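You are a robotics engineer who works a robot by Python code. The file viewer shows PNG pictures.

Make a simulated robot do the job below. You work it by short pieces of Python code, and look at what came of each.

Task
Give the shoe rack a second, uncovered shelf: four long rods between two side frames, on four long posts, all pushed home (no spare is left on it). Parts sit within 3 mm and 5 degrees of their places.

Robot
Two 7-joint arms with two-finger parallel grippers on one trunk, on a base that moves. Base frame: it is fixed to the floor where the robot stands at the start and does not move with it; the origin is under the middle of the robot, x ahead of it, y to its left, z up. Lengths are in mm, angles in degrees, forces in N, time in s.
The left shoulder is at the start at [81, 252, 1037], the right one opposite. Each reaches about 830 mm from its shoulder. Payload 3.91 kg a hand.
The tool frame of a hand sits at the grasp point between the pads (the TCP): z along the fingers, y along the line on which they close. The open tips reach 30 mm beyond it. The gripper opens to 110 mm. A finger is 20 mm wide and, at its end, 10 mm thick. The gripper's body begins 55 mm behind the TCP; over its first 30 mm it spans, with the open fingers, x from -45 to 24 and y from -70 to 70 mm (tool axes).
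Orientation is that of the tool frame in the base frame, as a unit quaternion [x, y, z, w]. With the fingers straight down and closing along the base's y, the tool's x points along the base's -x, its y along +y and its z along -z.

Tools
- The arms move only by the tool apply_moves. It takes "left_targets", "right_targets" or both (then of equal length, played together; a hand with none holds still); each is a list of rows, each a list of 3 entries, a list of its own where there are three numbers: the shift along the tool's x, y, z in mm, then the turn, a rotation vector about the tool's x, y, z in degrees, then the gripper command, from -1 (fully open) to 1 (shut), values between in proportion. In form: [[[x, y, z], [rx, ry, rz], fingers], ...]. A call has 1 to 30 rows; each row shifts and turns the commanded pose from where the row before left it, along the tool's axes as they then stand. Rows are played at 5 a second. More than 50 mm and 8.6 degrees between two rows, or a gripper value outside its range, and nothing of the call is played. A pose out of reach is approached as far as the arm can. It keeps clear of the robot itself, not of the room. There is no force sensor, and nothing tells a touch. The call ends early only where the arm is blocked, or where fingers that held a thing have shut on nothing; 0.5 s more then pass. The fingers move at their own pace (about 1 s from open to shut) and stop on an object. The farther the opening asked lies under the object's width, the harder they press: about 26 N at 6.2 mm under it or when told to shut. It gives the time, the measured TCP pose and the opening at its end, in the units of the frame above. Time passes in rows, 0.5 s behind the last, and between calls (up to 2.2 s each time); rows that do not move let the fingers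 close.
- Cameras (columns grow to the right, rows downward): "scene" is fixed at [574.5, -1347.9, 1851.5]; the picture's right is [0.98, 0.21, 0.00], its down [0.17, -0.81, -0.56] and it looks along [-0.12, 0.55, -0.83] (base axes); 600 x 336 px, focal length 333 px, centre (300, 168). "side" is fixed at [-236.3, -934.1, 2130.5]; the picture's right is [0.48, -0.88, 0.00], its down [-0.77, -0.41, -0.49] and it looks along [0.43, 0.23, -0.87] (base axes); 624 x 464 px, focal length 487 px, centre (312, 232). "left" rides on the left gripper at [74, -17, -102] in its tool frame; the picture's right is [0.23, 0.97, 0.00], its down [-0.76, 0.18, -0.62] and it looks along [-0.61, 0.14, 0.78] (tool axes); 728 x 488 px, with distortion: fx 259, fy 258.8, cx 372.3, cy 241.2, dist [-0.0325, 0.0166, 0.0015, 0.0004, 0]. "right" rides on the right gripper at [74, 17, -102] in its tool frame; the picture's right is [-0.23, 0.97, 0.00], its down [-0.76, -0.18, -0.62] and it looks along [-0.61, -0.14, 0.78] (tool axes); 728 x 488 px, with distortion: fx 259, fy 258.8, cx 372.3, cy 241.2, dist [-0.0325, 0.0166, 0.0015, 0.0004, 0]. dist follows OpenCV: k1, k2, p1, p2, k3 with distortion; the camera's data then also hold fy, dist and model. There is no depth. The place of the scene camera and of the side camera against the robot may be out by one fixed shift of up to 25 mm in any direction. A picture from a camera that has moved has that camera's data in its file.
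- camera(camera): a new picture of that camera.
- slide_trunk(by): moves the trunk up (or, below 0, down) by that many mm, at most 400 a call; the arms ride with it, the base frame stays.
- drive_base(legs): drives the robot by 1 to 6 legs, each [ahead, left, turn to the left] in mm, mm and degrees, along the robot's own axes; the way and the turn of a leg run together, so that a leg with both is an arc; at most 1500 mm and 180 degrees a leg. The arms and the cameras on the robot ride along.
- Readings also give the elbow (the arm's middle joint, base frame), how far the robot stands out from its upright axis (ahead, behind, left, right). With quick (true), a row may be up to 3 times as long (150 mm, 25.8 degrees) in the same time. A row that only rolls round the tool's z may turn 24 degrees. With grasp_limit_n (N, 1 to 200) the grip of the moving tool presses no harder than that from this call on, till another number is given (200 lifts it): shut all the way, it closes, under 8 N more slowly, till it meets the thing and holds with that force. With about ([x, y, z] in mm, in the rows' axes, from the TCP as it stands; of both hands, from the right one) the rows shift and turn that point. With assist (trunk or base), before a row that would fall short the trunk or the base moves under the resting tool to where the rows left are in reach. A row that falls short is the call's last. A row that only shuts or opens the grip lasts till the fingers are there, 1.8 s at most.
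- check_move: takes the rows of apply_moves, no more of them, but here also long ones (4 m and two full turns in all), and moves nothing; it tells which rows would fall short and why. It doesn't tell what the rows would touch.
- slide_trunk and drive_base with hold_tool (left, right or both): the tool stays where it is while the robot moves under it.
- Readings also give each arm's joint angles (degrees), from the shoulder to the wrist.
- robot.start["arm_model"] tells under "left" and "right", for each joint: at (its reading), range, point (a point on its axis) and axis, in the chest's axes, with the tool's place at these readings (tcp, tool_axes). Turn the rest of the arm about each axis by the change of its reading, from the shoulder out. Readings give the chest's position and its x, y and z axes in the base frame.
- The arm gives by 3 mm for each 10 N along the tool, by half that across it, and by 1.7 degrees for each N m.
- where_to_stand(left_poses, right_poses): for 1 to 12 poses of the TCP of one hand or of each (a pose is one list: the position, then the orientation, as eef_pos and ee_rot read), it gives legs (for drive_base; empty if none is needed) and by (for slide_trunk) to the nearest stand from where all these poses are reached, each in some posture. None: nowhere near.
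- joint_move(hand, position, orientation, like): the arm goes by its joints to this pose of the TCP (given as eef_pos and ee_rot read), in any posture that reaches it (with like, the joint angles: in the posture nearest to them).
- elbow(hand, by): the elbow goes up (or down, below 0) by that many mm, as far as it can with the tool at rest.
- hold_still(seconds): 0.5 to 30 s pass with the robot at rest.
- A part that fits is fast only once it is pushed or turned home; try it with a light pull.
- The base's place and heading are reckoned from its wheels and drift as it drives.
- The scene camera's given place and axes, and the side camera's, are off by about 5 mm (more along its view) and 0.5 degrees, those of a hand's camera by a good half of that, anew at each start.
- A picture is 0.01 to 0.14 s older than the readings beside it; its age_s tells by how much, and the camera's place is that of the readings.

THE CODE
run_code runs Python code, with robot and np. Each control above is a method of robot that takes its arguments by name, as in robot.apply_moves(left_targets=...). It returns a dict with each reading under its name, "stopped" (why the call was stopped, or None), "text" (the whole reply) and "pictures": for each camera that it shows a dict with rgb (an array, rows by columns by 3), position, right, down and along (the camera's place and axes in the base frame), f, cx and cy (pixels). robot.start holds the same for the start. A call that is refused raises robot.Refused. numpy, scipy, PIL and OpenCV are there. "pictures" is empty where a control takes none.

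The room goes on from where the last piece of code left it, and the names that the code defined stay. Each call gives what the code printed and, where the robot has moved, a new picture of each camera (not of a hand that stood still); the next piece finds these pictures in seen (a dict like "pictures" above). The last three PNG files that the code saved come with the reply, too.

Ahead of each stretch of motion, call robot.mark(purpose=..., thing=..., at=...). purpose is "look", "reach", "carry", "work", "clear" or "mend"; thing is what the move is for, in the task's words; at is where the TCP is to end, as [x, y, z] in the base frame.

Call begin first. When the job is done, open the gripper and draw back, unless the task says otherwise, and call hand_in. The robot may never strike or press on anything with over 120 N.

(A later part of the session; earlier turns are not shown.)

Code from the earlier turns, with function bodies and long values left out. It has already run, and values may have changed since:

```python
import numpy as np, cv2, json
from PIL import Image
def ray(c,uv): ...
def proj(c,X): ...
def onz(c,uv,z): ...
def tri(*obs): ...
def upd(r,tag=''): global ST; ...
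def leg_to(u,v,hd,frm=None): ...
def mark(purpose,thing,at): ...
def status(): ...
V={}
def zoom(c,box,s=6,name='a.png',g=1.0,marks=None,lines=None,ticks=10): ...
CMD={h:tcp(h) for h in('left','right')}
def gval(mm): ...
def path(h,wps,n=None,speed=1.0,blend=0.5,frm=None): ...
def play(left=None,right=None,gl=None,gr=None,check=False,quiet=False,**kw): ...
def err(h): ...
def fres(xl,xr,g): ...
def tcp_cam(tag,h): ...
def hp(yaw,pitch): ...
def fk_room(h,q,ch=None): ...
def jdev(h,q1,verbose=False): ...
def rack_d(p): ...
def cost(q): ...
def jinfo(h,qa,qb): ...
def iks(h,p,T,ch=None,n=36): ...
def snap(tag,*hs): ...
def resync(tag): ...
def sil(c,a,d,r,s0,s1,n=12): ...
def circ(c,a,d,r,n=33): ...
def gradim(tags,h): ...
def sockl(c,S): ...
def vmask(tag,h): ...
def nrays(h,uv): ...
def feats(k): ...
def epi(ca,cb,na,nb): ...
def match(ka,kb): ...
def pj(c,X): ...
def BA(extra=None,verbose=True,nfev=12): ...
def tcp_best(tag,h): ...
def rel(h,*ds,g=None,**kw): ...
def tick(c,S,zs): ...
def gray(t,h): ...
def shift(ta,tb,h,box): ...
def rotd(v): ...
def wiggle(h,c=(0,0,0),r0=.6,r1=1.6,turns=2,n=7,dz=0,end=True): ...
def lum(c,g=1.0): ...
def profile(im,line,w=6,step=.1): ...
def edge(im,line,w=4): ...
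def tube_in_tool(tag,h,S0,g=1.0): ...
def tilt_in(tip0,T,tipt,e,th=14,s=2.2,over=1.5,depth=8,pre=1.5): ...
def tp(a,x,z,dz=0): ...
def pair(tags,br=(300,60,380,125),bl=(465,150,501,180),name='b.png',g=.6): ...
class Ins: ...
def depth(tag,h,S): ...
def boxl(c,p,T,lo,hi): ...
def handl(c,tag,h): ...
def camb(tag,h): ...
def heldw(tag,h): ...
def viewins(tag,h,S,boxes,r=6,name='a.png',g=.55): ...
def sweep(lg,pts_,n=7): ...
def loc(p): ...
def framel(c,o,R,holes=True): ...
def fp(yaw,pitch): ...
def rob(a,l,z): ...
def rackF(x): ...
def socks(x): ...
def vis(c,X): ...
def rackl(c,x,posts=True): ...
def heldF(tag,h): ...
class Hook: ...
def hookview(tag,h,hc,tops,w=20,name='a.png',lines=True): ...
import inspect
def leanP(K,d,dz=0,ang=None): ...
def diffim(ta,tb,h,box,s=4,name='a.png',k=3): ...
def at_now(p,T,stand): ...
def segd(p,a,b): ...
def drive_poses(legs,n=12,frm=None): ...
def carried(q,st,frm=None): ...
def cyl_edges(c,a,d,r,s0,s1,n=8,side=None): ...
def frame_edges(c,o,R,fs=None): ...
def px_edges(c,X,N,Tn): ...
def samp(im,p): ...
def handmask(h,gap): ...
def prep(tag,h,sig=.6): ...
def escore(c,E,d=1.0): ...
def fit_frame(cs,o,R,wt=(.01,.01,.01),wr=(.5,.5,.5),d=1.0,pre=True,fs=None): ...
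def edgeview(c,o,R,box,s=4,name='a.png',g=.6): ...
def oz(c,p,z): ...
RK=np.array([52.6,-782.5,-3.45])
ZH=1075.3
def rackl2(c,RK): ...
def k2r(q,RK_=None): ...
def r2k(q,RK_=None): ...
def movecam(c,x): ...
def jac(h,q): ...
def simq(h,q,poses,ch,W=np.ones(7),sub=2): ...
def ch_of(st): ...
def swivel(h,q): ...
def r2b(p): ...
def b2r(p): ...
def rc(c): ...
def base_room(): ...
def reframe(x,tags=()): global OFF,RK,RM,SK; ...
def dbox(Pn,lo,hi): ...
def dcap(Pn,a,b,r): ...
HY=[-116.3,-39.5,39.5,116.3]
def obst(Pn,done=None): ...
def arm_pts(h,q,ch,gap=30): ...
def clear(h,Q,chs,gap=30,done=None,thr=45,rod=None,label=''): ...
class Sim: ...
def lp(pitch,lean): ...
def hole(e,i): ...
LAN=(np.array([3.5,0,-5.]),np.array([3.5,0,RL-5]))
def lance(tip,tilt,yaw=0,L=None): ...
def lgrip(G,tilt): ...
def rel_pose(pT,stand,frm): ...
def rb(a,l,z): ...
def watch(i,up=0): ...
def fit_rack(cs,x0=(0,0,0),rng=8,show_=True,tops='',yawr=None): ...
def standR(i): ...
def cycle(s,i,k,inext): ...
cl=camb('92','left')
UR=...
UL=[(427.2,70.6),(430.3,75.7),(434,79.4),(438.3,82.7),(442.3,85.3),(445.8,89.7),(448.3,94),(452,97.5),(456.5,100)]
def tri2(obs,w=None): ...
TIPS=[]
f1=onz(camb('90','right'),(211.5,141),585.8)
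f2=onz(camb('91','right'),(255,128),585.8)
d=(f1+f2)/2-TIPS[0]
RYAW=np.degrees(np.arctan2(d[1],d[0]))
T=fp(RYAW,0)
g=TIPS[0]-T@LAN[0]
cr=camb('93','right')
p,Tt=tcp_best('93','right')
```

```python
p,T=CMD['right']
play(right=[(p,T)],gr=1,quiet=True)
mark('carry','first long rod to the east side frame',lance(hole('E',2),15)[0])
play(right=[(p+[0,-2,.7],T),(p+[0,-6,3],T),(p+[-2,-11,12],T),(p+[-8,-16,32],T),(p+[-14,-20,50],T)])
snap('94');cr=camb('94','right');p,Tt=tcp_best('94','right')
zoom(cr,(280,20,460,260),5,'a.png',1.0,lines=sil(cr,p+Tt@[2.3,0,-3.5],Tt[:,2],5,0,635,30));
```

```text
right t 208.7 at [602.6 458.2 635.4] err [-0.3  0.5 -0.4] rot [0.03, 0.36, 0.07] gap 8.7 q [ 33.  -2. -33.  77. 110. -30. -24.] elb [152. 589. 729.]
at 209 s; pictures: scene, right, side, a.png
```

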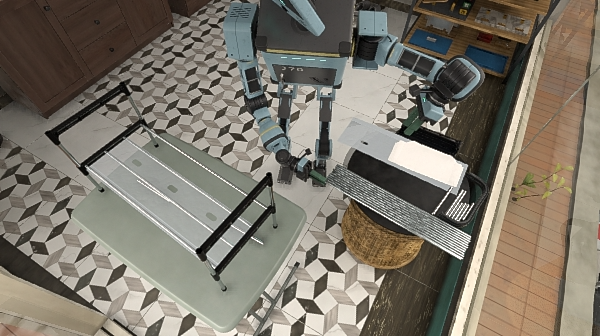

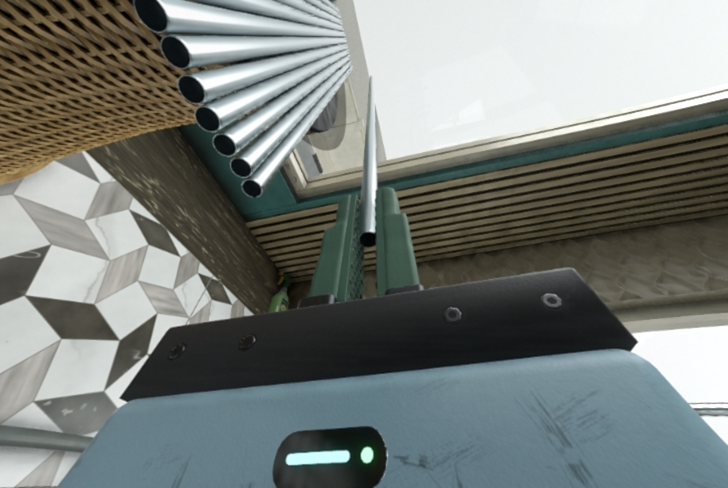

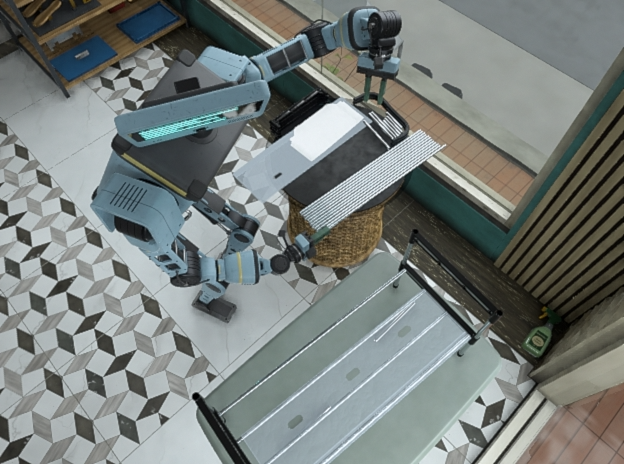

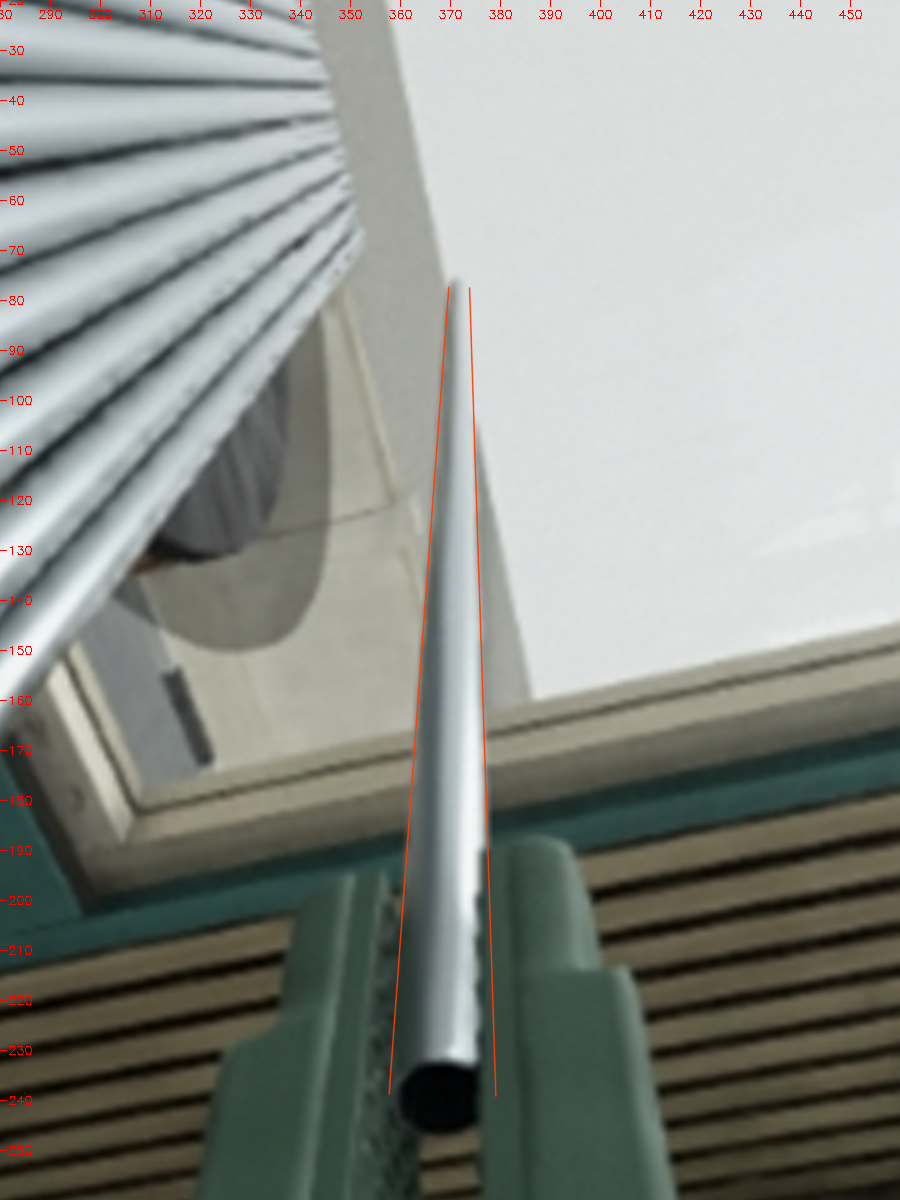

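```python
RL=635.;LAN=(np.array([2.3,0,-3.5]),np.array([2.8,-.5,631.5]))
r=upd(robot.slide_trunk(by=147));resync('95');status()
s=Sim();s.rod['right']=LAN;i=2;print([round(swivel(h,s.q[h])) for h in s.q])
car=rel_pose(lance(hole('E',i)+[-40,0,65],10),standR(i),s.base)
def rest(s,i):
    s.drive(standR(i))
    s.move('left',[watch(i)],'watch',gap=100);s.move('right',[lance(hole('E',i),15)],'pre',gap=10);s.move('right',[lance(hole('E',i)+[24,0,0],5)],'ins',gap=10)
    p,T=s.pose('right');G=p+T@(LAN[0]+[0,0,80]);lg=lgrip(G,5)
    s.move('left',[(lg[0]+[40,0,50],lg[1]),lg],'lgrip');s.rod['right']=None
    yb=[-78,0,0,78][i];T=fp(0,0);b=np.array([-26,yb,ZH])
    s.move('right',[(p+[-75,0,0],T),(b-[35,0,0],T),(b,T)],'bar');s.move('left',[lgrip(hole('W',i)+[72,0,0],0)],'lower')
s.move('right',[car],'raise',gap=10);rest(s,i)
```

```text
t 211.0 base [291.8 789.2 -60.6] trunk [-472.0, 43.0] out [548.0, 280.0, 585.0, 312.0]
left [ 859.6  541.5 1226.8] z [-0.289, -0.257, -0.922] x [-0.821, -0.429, 0.376] gap 30.0 q [ 99.  54. -43.  84. -81. 115. -56.] elb [ 859.  826. 1209.]
right [602.8 459.2 781.3] z [1.0, 0.01, -0.006] x [-0.01, 1.0, 0.006] gap 8.7 q [ 24.  -4. -32.  66. 115. -33. -29.] elb [163. 595. 891.]
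[46, 11]
raise right 15 q [76, 49, -28, 88, 135, -80, 37] sw 42 lim [] min|q6| 26 dq 12 {}
drive left 12 q [99, 54, -43, 84, -81, 115, -56] sw 46 lim [(6, 0)] min|q6| 115 dq 0 {}
drive right 12 q [76, 49, -28, 88, 135, -80, 37] sw 42 lim [] min|q6| 80 dq 0 {}
watch left 3 q [87, 60, -44, 91, -82, 104, -60] sw 54 lim [(6, 3)] min|q6| 104 dq 6 {}
pre right 3 q [78, 46, -33, 92, 128, -76, 42] sw 46 lim [] min|q6| 76 dq 3 {'E:ROD': (-9, 2)}
ins right 4 q [59, 44, -29, 92, 132, -70, 25] sw 47 lim [] min|q6| 70 dq 7 {'E:ROD': (-15, 3), 'W:finger': (23, 3), 'W:body': (36, 3), 'W:ROD': (40, 3)}
lgrip left 13 q [87, 11, -56, 91, -99, 70, -24] sw 62 lim [(6, 12)] min|q6| 70 dq 5 {'E:elbow': (29, 7)}
bar right 5 q [59, 39, -28, 74, 135, -80, 12] sw 43 lim [] min|q6| 72 dq 8 {'W:finger': (3, 4)}
lower left 3 q [85, 10, -60, 89, -103, 70, -24] sw 64 lim [] min|q6| 70 dq 2 {}
at 211 s; pictures: scene, right, left, side
```

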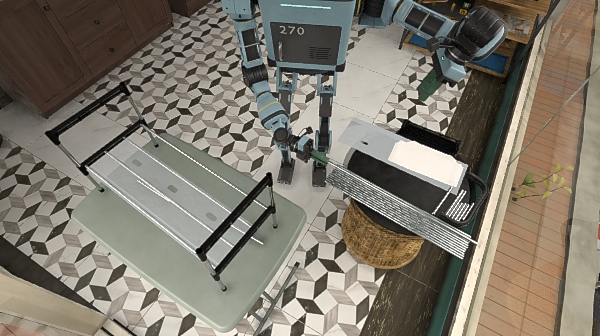

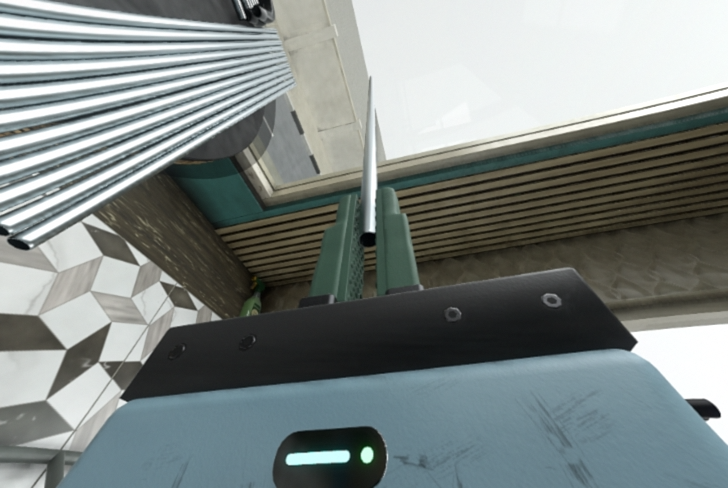

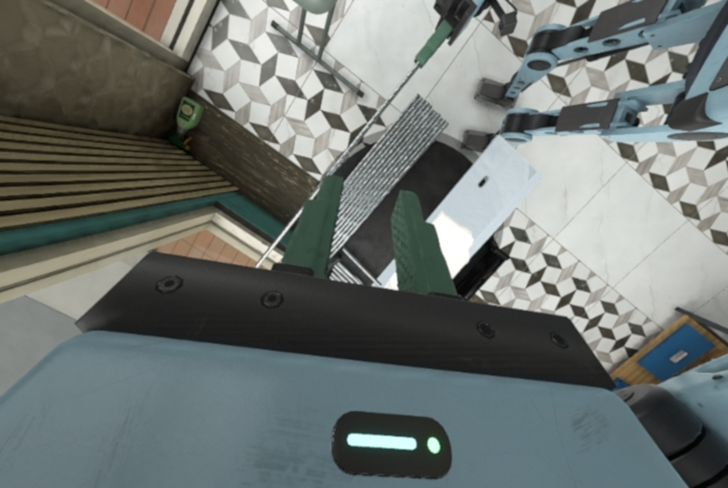

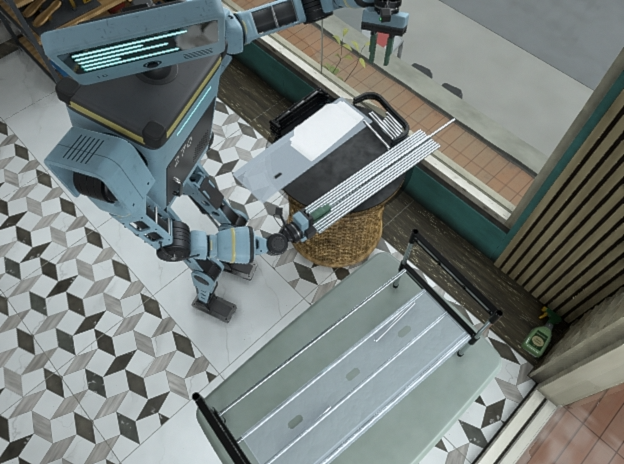

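```python
r=upd(robot.elbow(hand='left',by=95));print(r['text'][-400:])
resync('96');status()
play(right=path('right',[car],speed=.75))
s=Sim();s.rod['right']=LAN;rest(s,2)
```

```text
76, 0.376, 0.597]
right_finger_gap: 8.7
right_joint angles: [24.1, -3.9, -31.5, 66.5, 115.2, -32.6, -28.6]
right_elbow: [162.1, -281.3, 891.2]
trunk travel left (down, up): [-472.0, 43.0]
robot x, y, heading: [363.4, -164.8, -87.0]
stands out: [548.0, 280.0, 595.0, 312.0]
chest position: [367.2, -181.9, 1223.4]
chest axes: [[0.0533, -0.9555, -0.29], [0.9985, 0.0556, 0.0], [0.0161, -0.2895, 0.957]]
t 213.0 base [291.8 789.2 -60.6] trunk [-472.0, 43.0] out [548.0, 280.0, 595.0, 312.0]
left [ 858.6  542.5 1227.3] z [-0.287, -0.256, -0.923] x [-0.822, -0.429, 0.375] gap 30.0 q [ 136.   61. -100.   84.  -59.   94.  -64.] elb [ 856.  876. 1304.]
right [601.6 457.8 782.4] z [1.0, 0.011, -0.005] x [-0.011, 1.0, 0.003] gap 8.7 q [ 24.  -4. -32.  66. 115. -33. -29.] elb [163. 595. 891.]
right t 217.3 at [ 324.1  231.8 1248.8] err [-1.6  0.7 -1.7] rot [-0.21, -0.39, -0.67] gap 8.7 q [ 75.  49. -26.  88. 134. -80.  38.] elb [ -18.  333. 1120.]
drive left 12 q [136, 61, -99, 84, -59, 94, -64] sw 78 lim [] min|q6| 94 dq 0 {}
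drive right 12 q [75, 49, -26, 88, 134, -80, 38] sw 41 lim [] min|q6| 80 dq 0 {}
watch left 3 q [129, 66, -102, 91, -63, 84, -66] sw 83 lim [] min|q6| 84 dq 5 {}
pre right 3 q [79, 45, -32, 92, 128, -76, 43] sw 45 lim [] min|q6| 76 dq 3 {'E:ROD': (-9, 2)}
ins right 4 q [59, 43, -28, 92, 131, -71, 26] sw 46 lim [] min|q6| 71 dq 7 {'E:ROD': (-15, 3), 'W:finger': (23, 3), 'W:body': (36, 3), 'W:ROD': (40, 3)}
lgrip left 13 q [119, 18, -99, 91, -62, 36, -31] sw 109 lim [] min|q6| 36 dq 5 {}
bar right 5 q [59, 38, -27, 74, 135, -80, 12] sw 42 lim [] min|q6| 73 dq 8 {'W:finger': (3, 4)}
lower left 3 q [118, 15, -104, 89, -65, 35, -29] sw 113 lim [] min|q6| 35 dq 2 {}
at 217 s; pictures: scene, right, side
```

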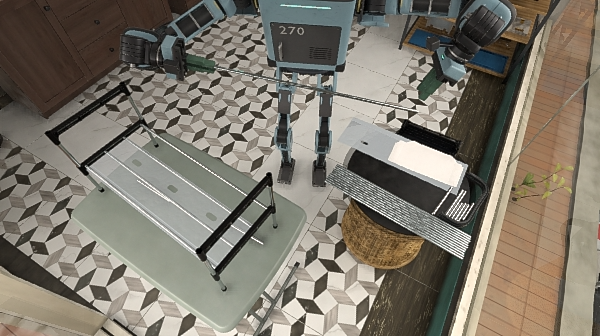

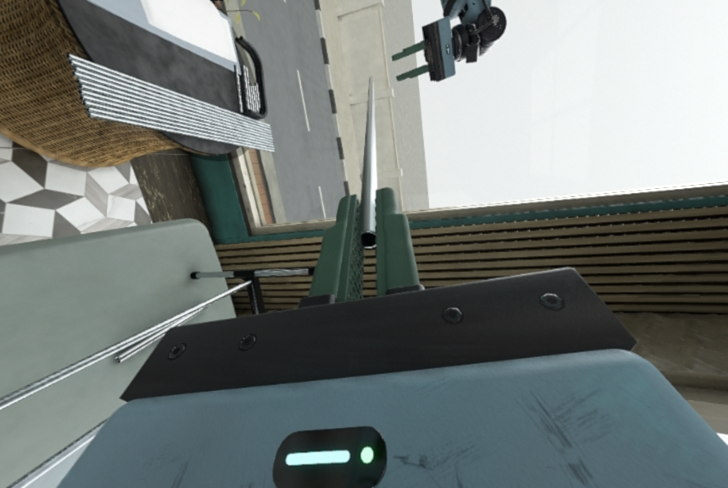

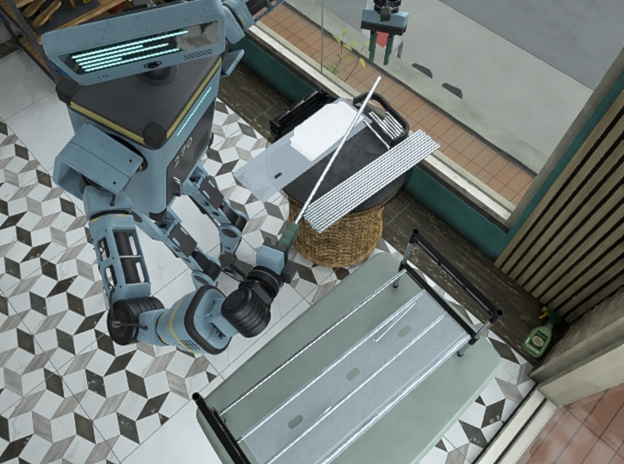

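```python
r=upd(robot.drive_base(legs=[leg_to(*standR(2))]));resync('97');status()
cs=[prep('97','left'),prep('97','right')];x=fit_rack(cs,rng=16,tops='WE')
zoom(cs[0],(0,0,728,330),2,'a.png',.7,lines=rackl2(cs[0],x[:3]),ticks=50);zoom(cs[1],(240,0,480,180),5,'b.png',.7,lines=rackl2(cs[1],x[:3]),ticks=50);
```

```text
t 219.7 base [206.5 537.3 -90.3] trunk [-471.0, 43.0] out [553.0, 280.0, 594.0, 571.0]
left [ 573.4   43.  1228.7] z [-0.376, -0.081, -0.923] x [-0.927, 0.032, 0.374] gap 30.0 q [136.  61. -99.  84. -59.  94. -64.] elb [ 734.  338. 1303.]
right [ -45.1   37.4 1248.4] z [0.985, -0.004, -0.17] x [0.005, 1.0, 0.003] gap 8.7 q [ 75.  49. -26.  88. 134. -81.  38.] elb [-290.  293. 1120.]
rack [-8.77, -1.47, -0.87, 0.52] score 64.3 was 8.1
at 220 s; pictures: scene, right, left, side, a.png, b.png
```

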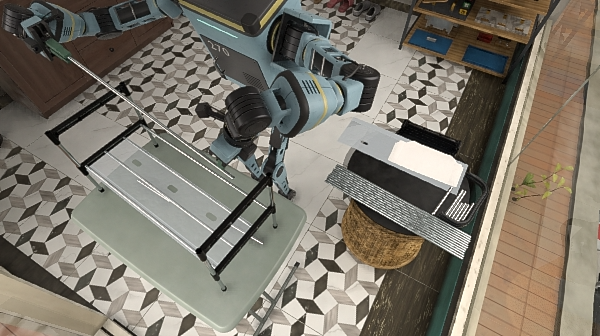

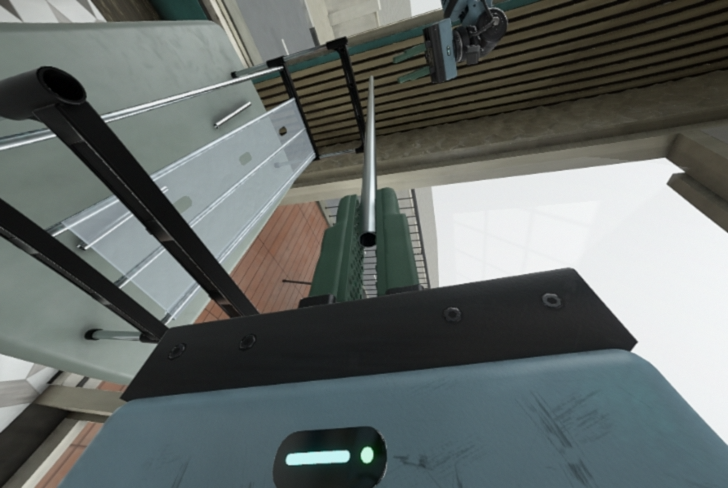

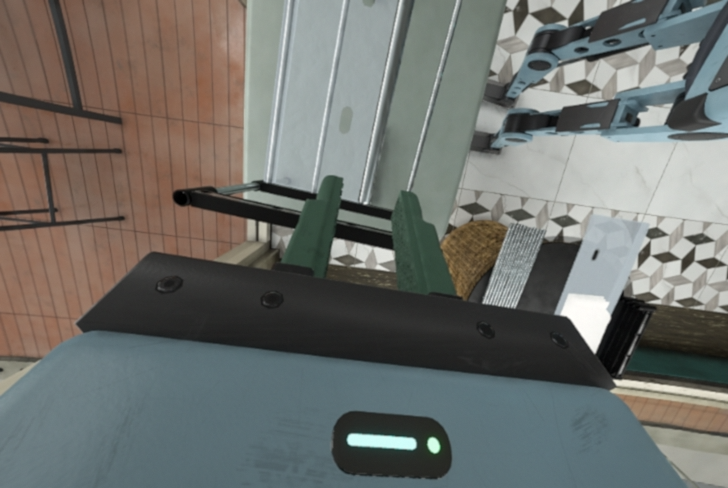

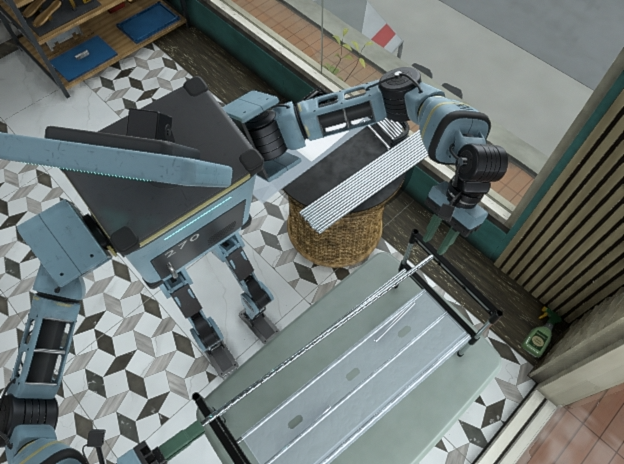

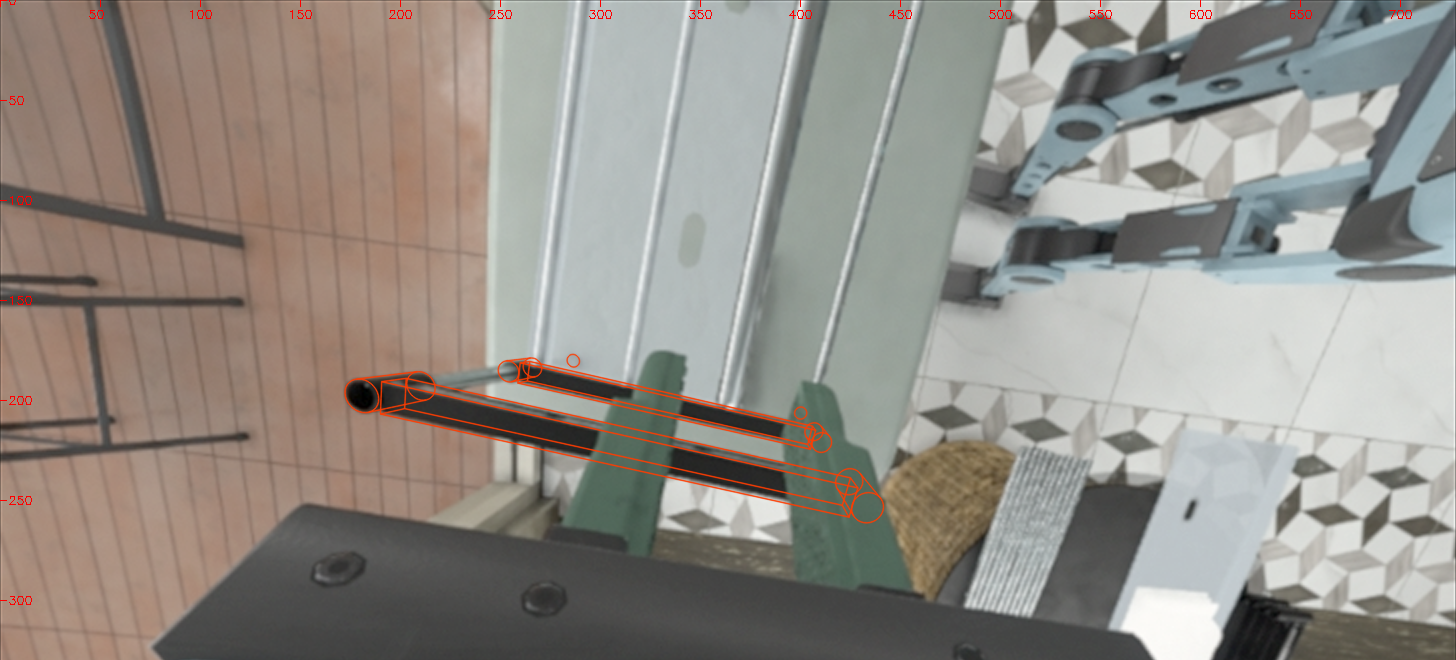

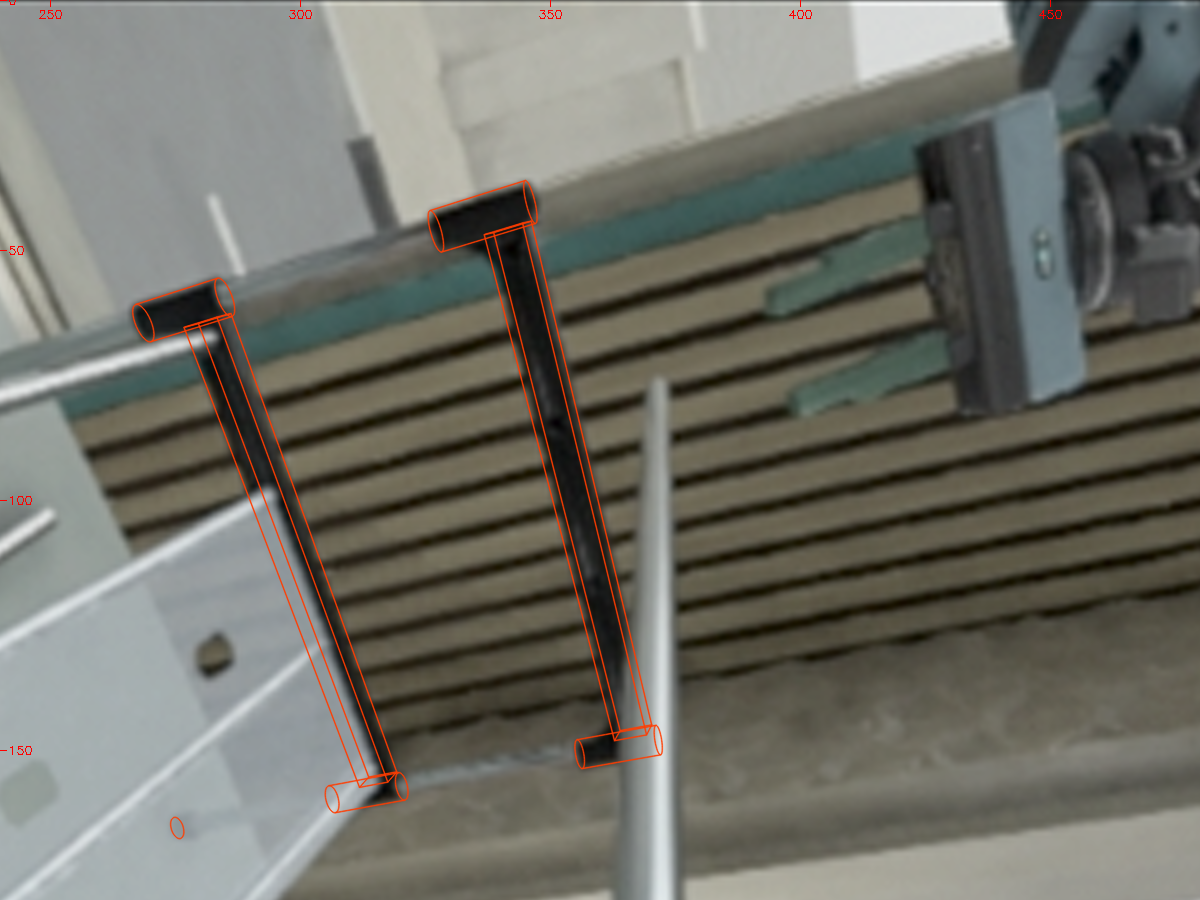

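```python
reframe(x[:3],['97']);i=2
mark('carry','first long rod to the east side frame',lance(hole('E',i),15)[0])
R_=path('right',[lance(hole('E',i)+[-12,0,0],15)],speed=.4);L_=path('left',[watch(i)],n=len(R_))
play(left=L_,right=R_,gl=gval(50))
snap('98')
def rodw(tag,L=None):
    p,T=tcp_best(tag,'right');L=L or LAN;return p+T@L[0],p+T@L[1]
def eview(tag,i,o=None,R=None,tip=None,w=26,lines=True):
    a,b=rodw(tag);d=(b-a)/np.linalg.norm(b-a);b=b if tip is None else tip;oE,RE=rackF(RK)['E'];o=oE+[0,0,170.8] if o is None else o;R=RE if R is None else R;ims=[];H=o+R@[HY[i],0,-8.5]
    for h,ww,g_ in(('left',w,.45),('right',w*.5,.5)):
        c=camb(tag,h);u,v=pj(c,(H+b)/2)[0].astype(int)
        ims.append(zoom(c,(u-ww,v-ww,u+ww,v+ww),700/(2*ww),None,g_,lines=(sil(c,b,d,4.5,-60,0)+[circ(c,b,d,4.5),circ(c,H,R[:,2],5)]) if lines else None)[:699,:699])
    print('tip-hole',b-H);return np.hstack(ims)
Image.fromarray(eview('98',2)).save('a.png');Image.fromarray(eview('98',2,lines=False)).save('b.png')
```

```text
left t 220.7 at [ 569.1   45.6 1143.6] err [-3.5 -0.2  1.6] rot [0.04, 0.08, -0.08] gap 50.1 q [ 127.   63. -100.   90.  -63.   84.  -65.] elb [ 746.  348. 1270.]
right t 220.7 at [  -2.3   36.7 1239.7] err [2.4 0.  0.5] rot [-0.13, -0.19, -0.16] gap 8.7 q [ 77.  47. -30.  91. 129. -78.  41.] elb [-275.  281. 1123.]
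tip-hole [-9.4 -0.8  2.3]
tip-hole [-9.4 -0.8  2.3]
at 221 s; pictures: scene, right, left, side, a.png, b.png
```

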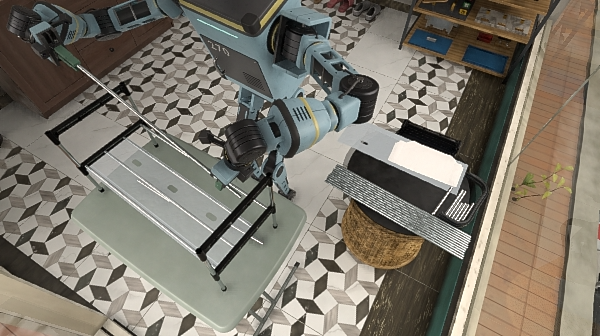

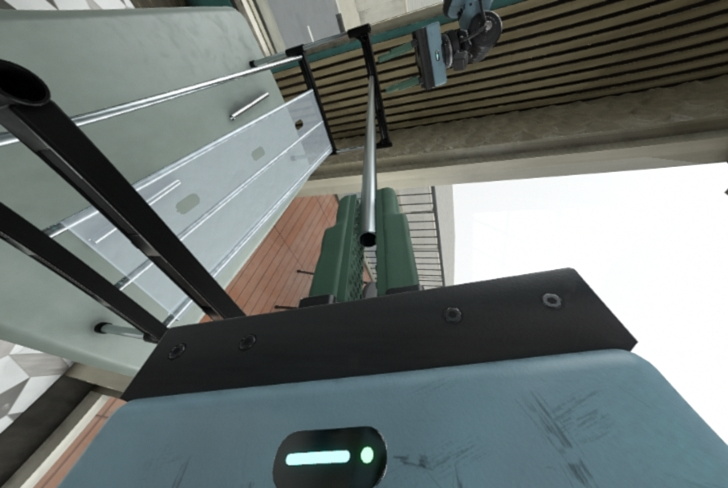

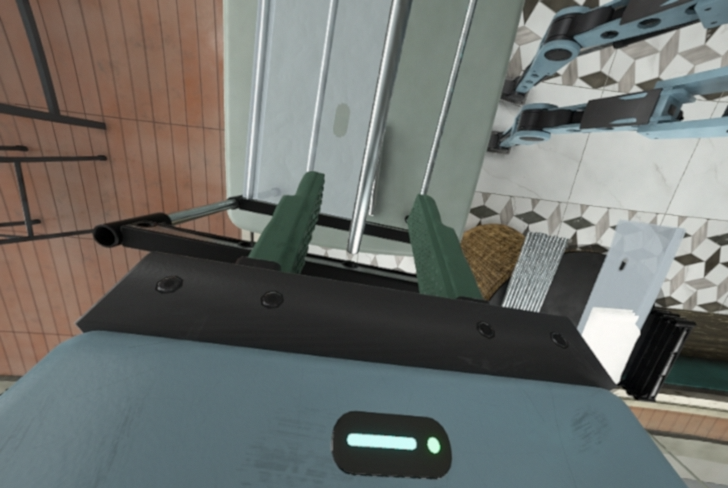

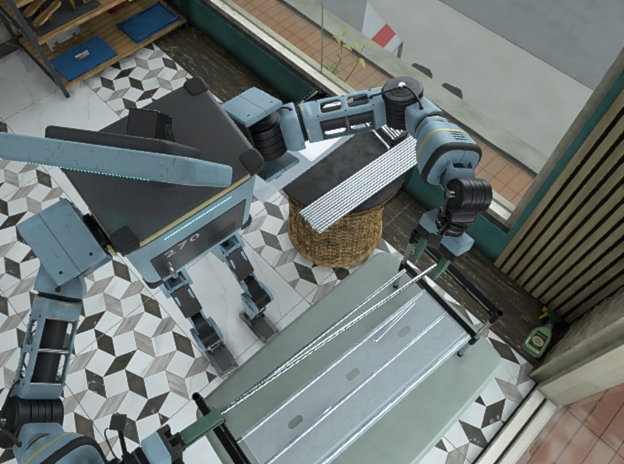

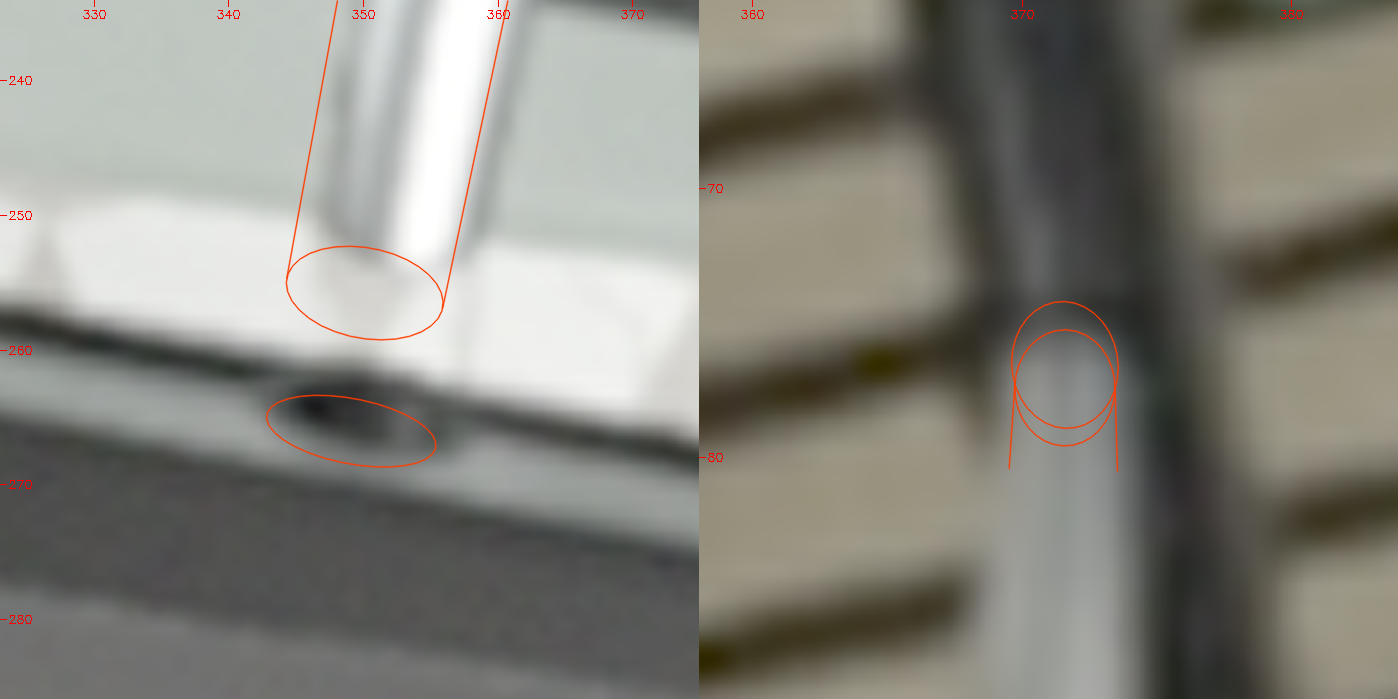

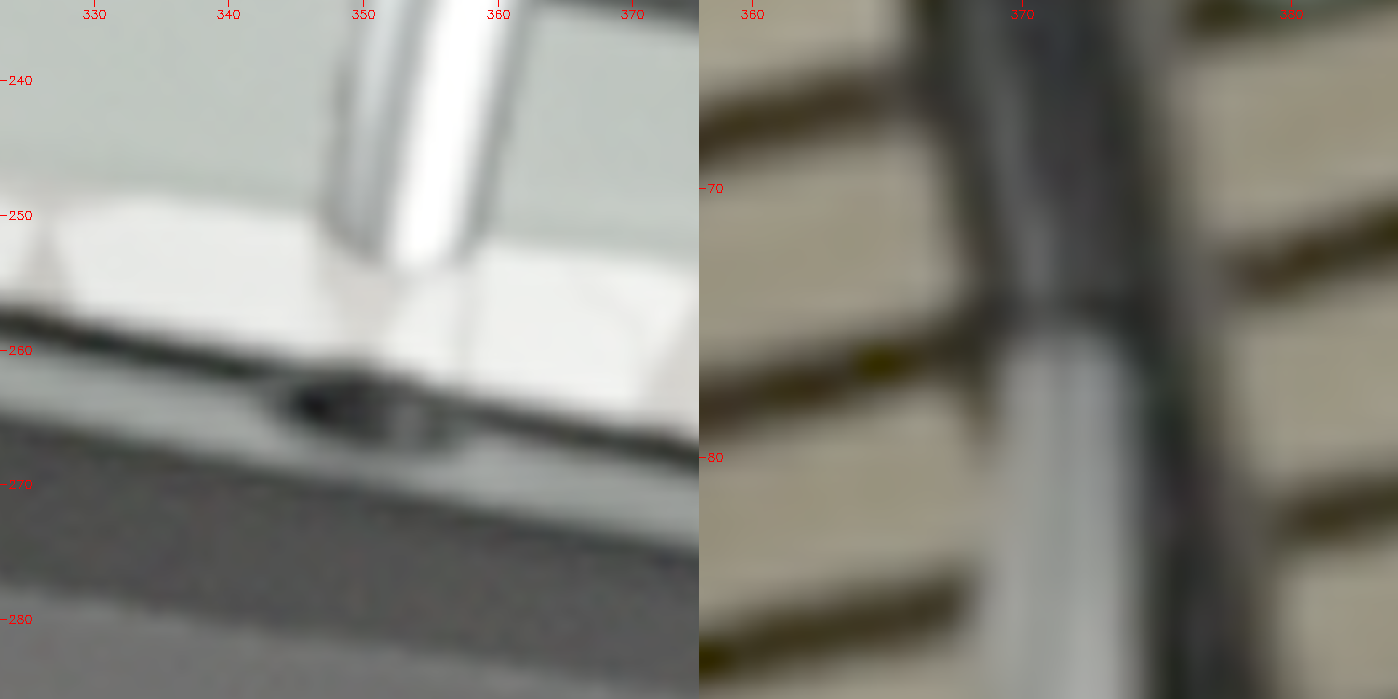

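```python
def topF(e): o,R=rackF(RK)[e];return o+[0,0,170.8],R
def relE(tag,i,tipL,holeL,tipR,o=None):
    cl,cr=prep(tag,'left'),prep(tag,'right');o0,R0=topF('E');o0=o0 if o is None else o
    B=fit_frame([cr],o0,R0,wt=(.3,.01,.01),wr=(3,3,3));hr=pj(cr,B[0]+B[1]@[HY[i],0,-8.5])[0]
    B2=fit_frame([cl],o0,R0,wt=(.01,.01,.3),wr=(3,3,3));hl=pj(cl,B2[0]+B2[1]@[HY[i],0,-8.5])[0]
    print('hole px by fit L',hl,'R',hr,np.round(B[2],1),np.round(B2[2],1))
    H,e1=tri2([(cl,holeL or hl),(cr,hr)],[10,1]);t,e2=tri2([(cl,tipL),(cr,tipR)],[10,1]);print('hole',H,e1,'tip',t,e2,'tip-hole',t-H)
    return t-H
dE=relE('98',2,(352.9,250.8),(349.6,265.0),(371.3,77.1))
```

```text
hole px by fit L [350.9 263. ] R [372.1  77.1] [ 0.1 -1.4  1.  -0.   0.  -0.1] [-2.6  0.9  0.  -0.   0.3 -0.1]
hole [ 615.7   39.6 1076.8] [0.13, 1.35] tip [ 603.2   40.1 1078.4] [0.01, 0.07] tip-hole [-12.5   0.5   1.7]
at 221 s; pictures: none, as the robot has not moved
```

```python
def cmdtip(): p,T=CMD['right'];return p+T@LAN[1]
Hc=cmdtip()-dE
def EP(a,x,z,y=0): return lance(Hc+[x,y,z],a)
mark('work','first long rod into the east side frame',EP(5,22,0)[0])
play(right=[EP(15,-8,-1),EP(15,-4,-2.5),EP(15,-.5,-2.5),EP(15,1.5,-1.7),EP(15,3,-.5),EP(15,4.5,1),EP(15,6,2.5)])
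snap('99')
def eraw(tag,boxL=(320,240,380,292),boxR=(358,62,388,88),name='a.png'):
    im=np.hstack([zoom(V[tag]['left'],boxL,12,None,.45),zoom(V[tag]['right'],boxR,24,None,.5)]);Image.fromarray(im).save(name)
eraw('99')
```

```text
right t 222.4 at [  15.1   35.  1239.9] err [ 1.3 -1.2 -0.2] rot [0.09, -0.14, -0.19] gap 8.7 q [ 78.  46. -31.  92. 127. -76.  43.] elb [-269.  275. 1120.]
at 222 s; pictures: scene, right, side, a.png
```

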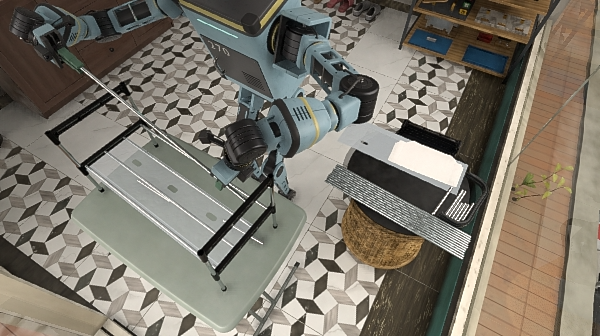

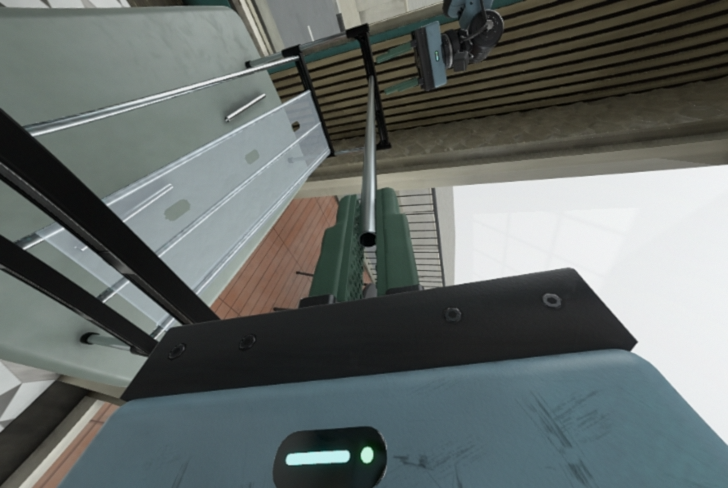

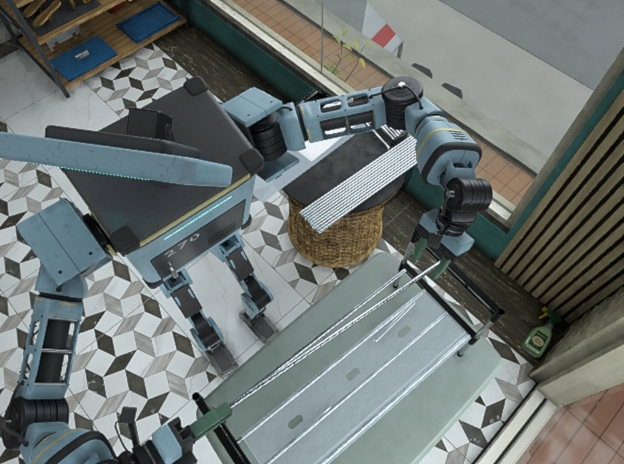

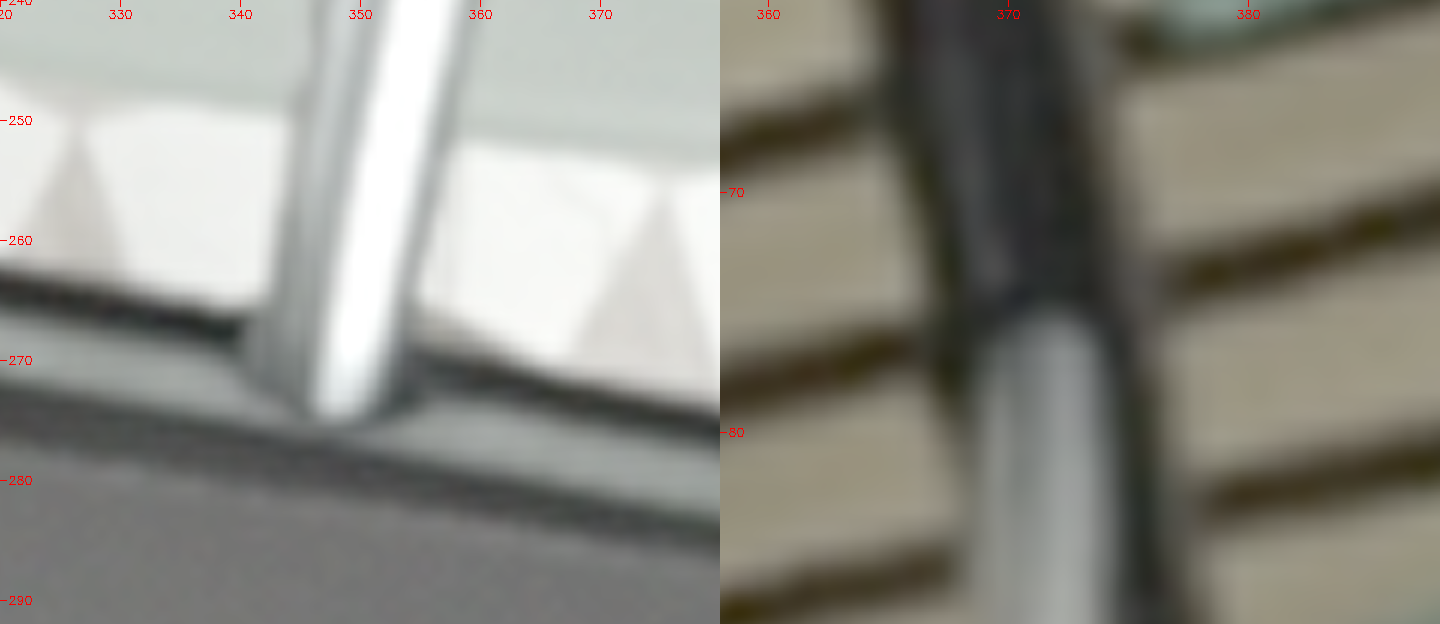

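```python
print(shift('98','99','left',(92,212,180,250)),shift('98','99','left',(310,256,338,276)))
relE('99',2,(347.4,272),(348.2,271),(371.3,76.8),o=topF('E')[0]+[4,0,0])
cl=camb('99','left');cr=camb('99','right')
for t in('98','99'):
    im=lum(V[t]['right'])*255;print(t);print(np.round(im[64:84:2,364:380]).astype(int))
```

```text
[0.48, 6.34] [0.78, -2.67]
hole px by fit L [348.4 268.8] R [371.2  77.8] [ 0.1 -2.   1.6  0.   0.1 -0.3] [-1.1 -0.   0.1 -0.   0.1 -0.1]
hole [ 621.2   39.5 1076.9] [0.2, 1.99] tip [ 622.    39.2 1077.2] [0.01, 0.11] tip-hole [ 0.9 -0.2  0.3]
98
[[79 43 13 13 22 16 10 12  9 15 31 32 25 28 36 42]
 [17 17 11 12 20 26 14 12 11 10 21 45 68 82 83 80]
 [54 60 40 17 17 30 17 14 12  9 16 33 58 78 79 78]
 [83 85 69 28 13 27 26 17 16 11 11 26 51 77 82 84]
 [83 85 79 45 16 20 38 23 18 13 11 20 33 31 24 20]
 [76 66 53 26 10 13 24 19 12  8  7 15 29 35 39 43]
 [ 6  7 12 11 14 42 66 58 63 36 11 11 22 43 74 81]
 [57 73 79 59 35 62 84 75 79 50 18  7 15 36 65 83]
 [80 81 82 80 71 83 88 80 83 61 24  8 11 24 45 64]
 [84 84 85 85 86 91 89 83 89 67 26 13 10 19 26 20]]
99
[[37  9 11 17 14  9  9  7 15 31 27 16 20 27 34 39]
 [14  8 10 16 16 10 11  7  9 23 46 79 82 80 79 80]
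 [49 22  8 13 19 11  9  8  7 15 40 68 81 79 79 77]
 [83 50 14  9 19 12  8  9  6  9 28 51 79 85 84 84]
 [82 71 30  6 16 20  9  8  7  8 18 34 37 31 23 19]
 [81 74 37 10 10 11  7 11  9  7 14 26 22 20 27 34]
 [ 8  8 11  6 10 25 37 57 68 38  9 23 48 75 82 83]
 [46 55 40 12 21 51 49 67 84 53 17 12 35 69 83 85]
 [81 82 76 45 37 69 62 73 90 64 23 10 31 65 84 81]
 [83 84 84 70 53 71 65 81 98 75 28  7 21 28 21 11]]
at 222 s; pictures: none, as the robot has not moved
```

```python
play(right=[EP(14,7,2.8),EP(12.3,8,3),EP(10.5,9,3),EP(8.7,10,3),EP(7,11,2.7),EP(5.7,12.5,2),EP(5,14,1.5),EP(5,16,1)])
snap('100');eraw('100');BE=(92,212,180,250);BL=(228,190,275,218)
print('top',shift('98','100','left',BE),'low',shift('98','100','left',BL),'bg',shift('98','100','left',(500,0,600,100)))
```

```text
right t 224.3 at [   4.8   37.2 1130.6] err [0.1 1.  0.4] rot [-0.07, -0.12, -0.1] gap 8.7 q [ 58.  45. -26.  91. 133. -72.  24.] elb [-268.  318. 1051.]
top [-0.56, 8.88] low [0.46, 0.01] bg [0.21, 0.33]
at 224 s; pictures: scene, right, side, a.png
```

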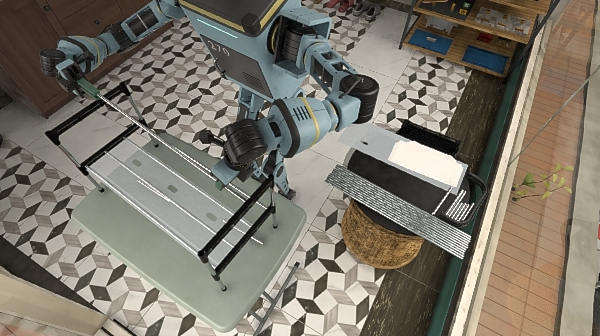

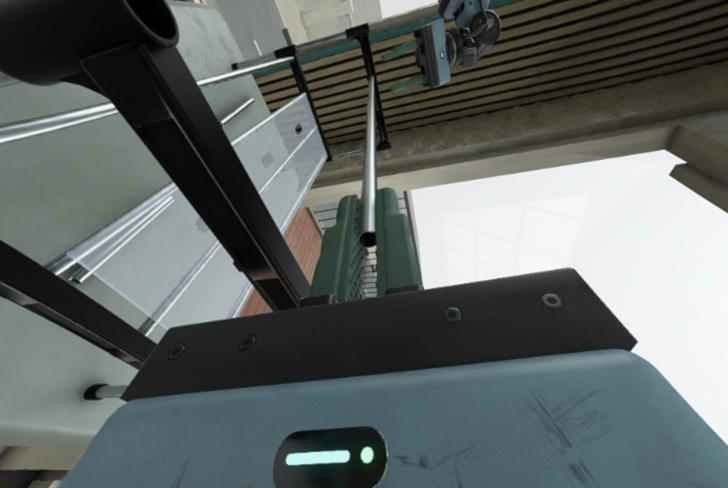

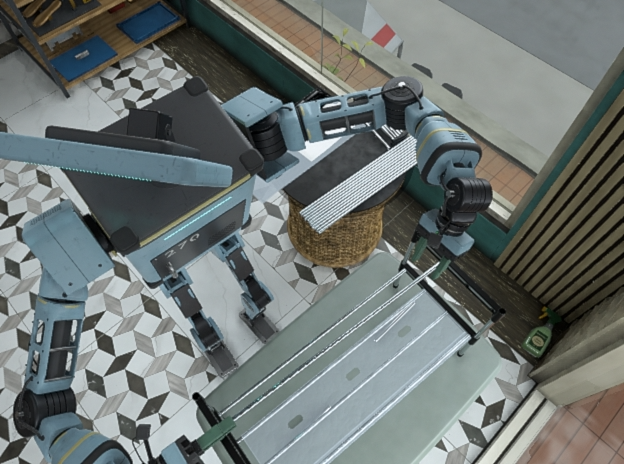

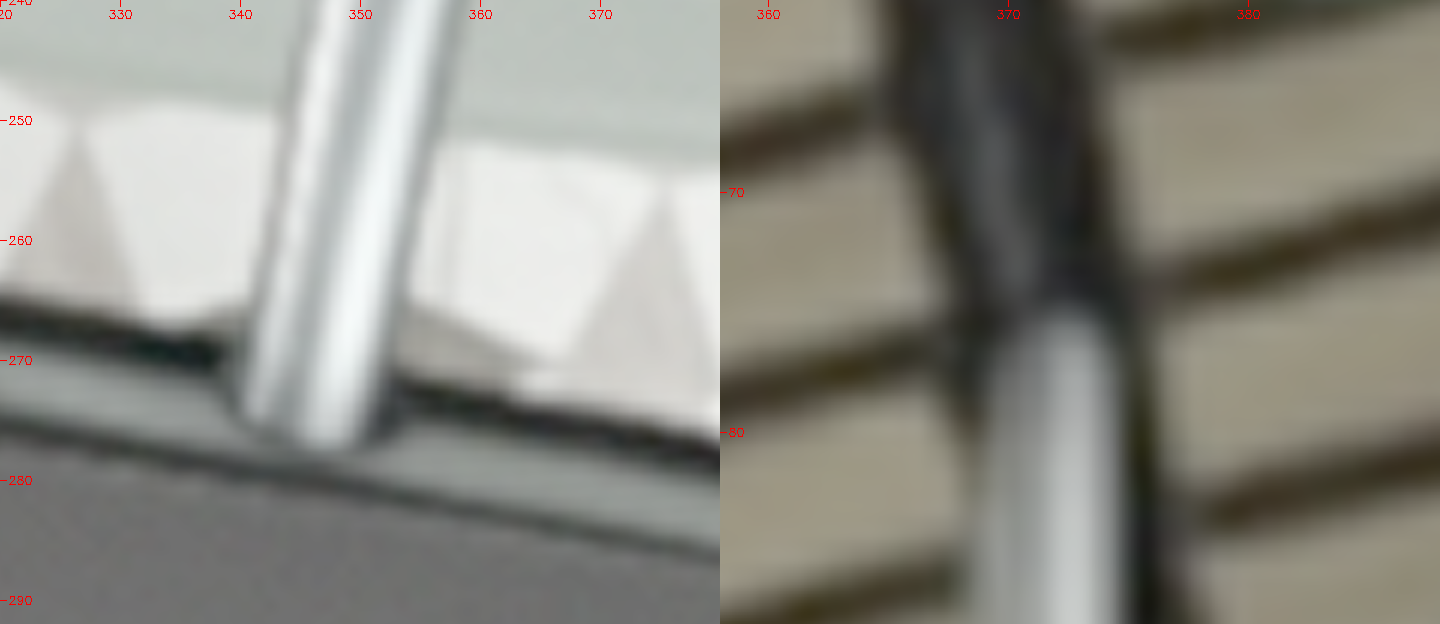

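```python
play(right=[EP(5,18.5,.7),EP(5,21,.4),EP(5,23,.2)])
snap('101');eraw('101')
print('top',shift('98','101','left',BE),shift('100','101','left',BE),'low',shift('100','101','left',BL),'bg',shift('100','101','left',(500,0,600,100)))
for t in('100','101'):
    cr=prep(t,'right');B=fit_frame([cr],*topF('W'),wr=(1,1,3));A=fit_frame([cr],*rackF(RK)['W'],wt=(.01,.01,.3),wr=(3,3,3));print(t,'west tip',rodw(t)[0],'W top',np.round(B[2],1),'W low',np.round(A[2],1))
```

```text
right t 225.4 at [  11.9   35.5 1130.9] err [ 0.2 -0.8  1.5] rot [-0.1, -0.01, -0.21] gap 8.7 q [ 58.  44. -27.  92. 132. -71.  25.] elb [-264.  313. 1049.]
top [18.26, 11.49] [0.13, 8.98] low [-0.3, 0.94] bg [-0.11, -0.09]
100 west tip [   1.6   38.9 1130.9] W top [-3.4  1.1  5.  -0.   0.1 -0.1] W low [ 2.3 -0.2 -0.   0.  -0.  -0. ]
101 west tip [   9.4   37.7 1130.3] W top [-0.8 -2.6  5.2 -0.   0.  -0. ] W low [ 3.8 -0.2  0.  -0.  -0.  -0. ]
at 225 s; pictures: scene, right, side, a.png
```

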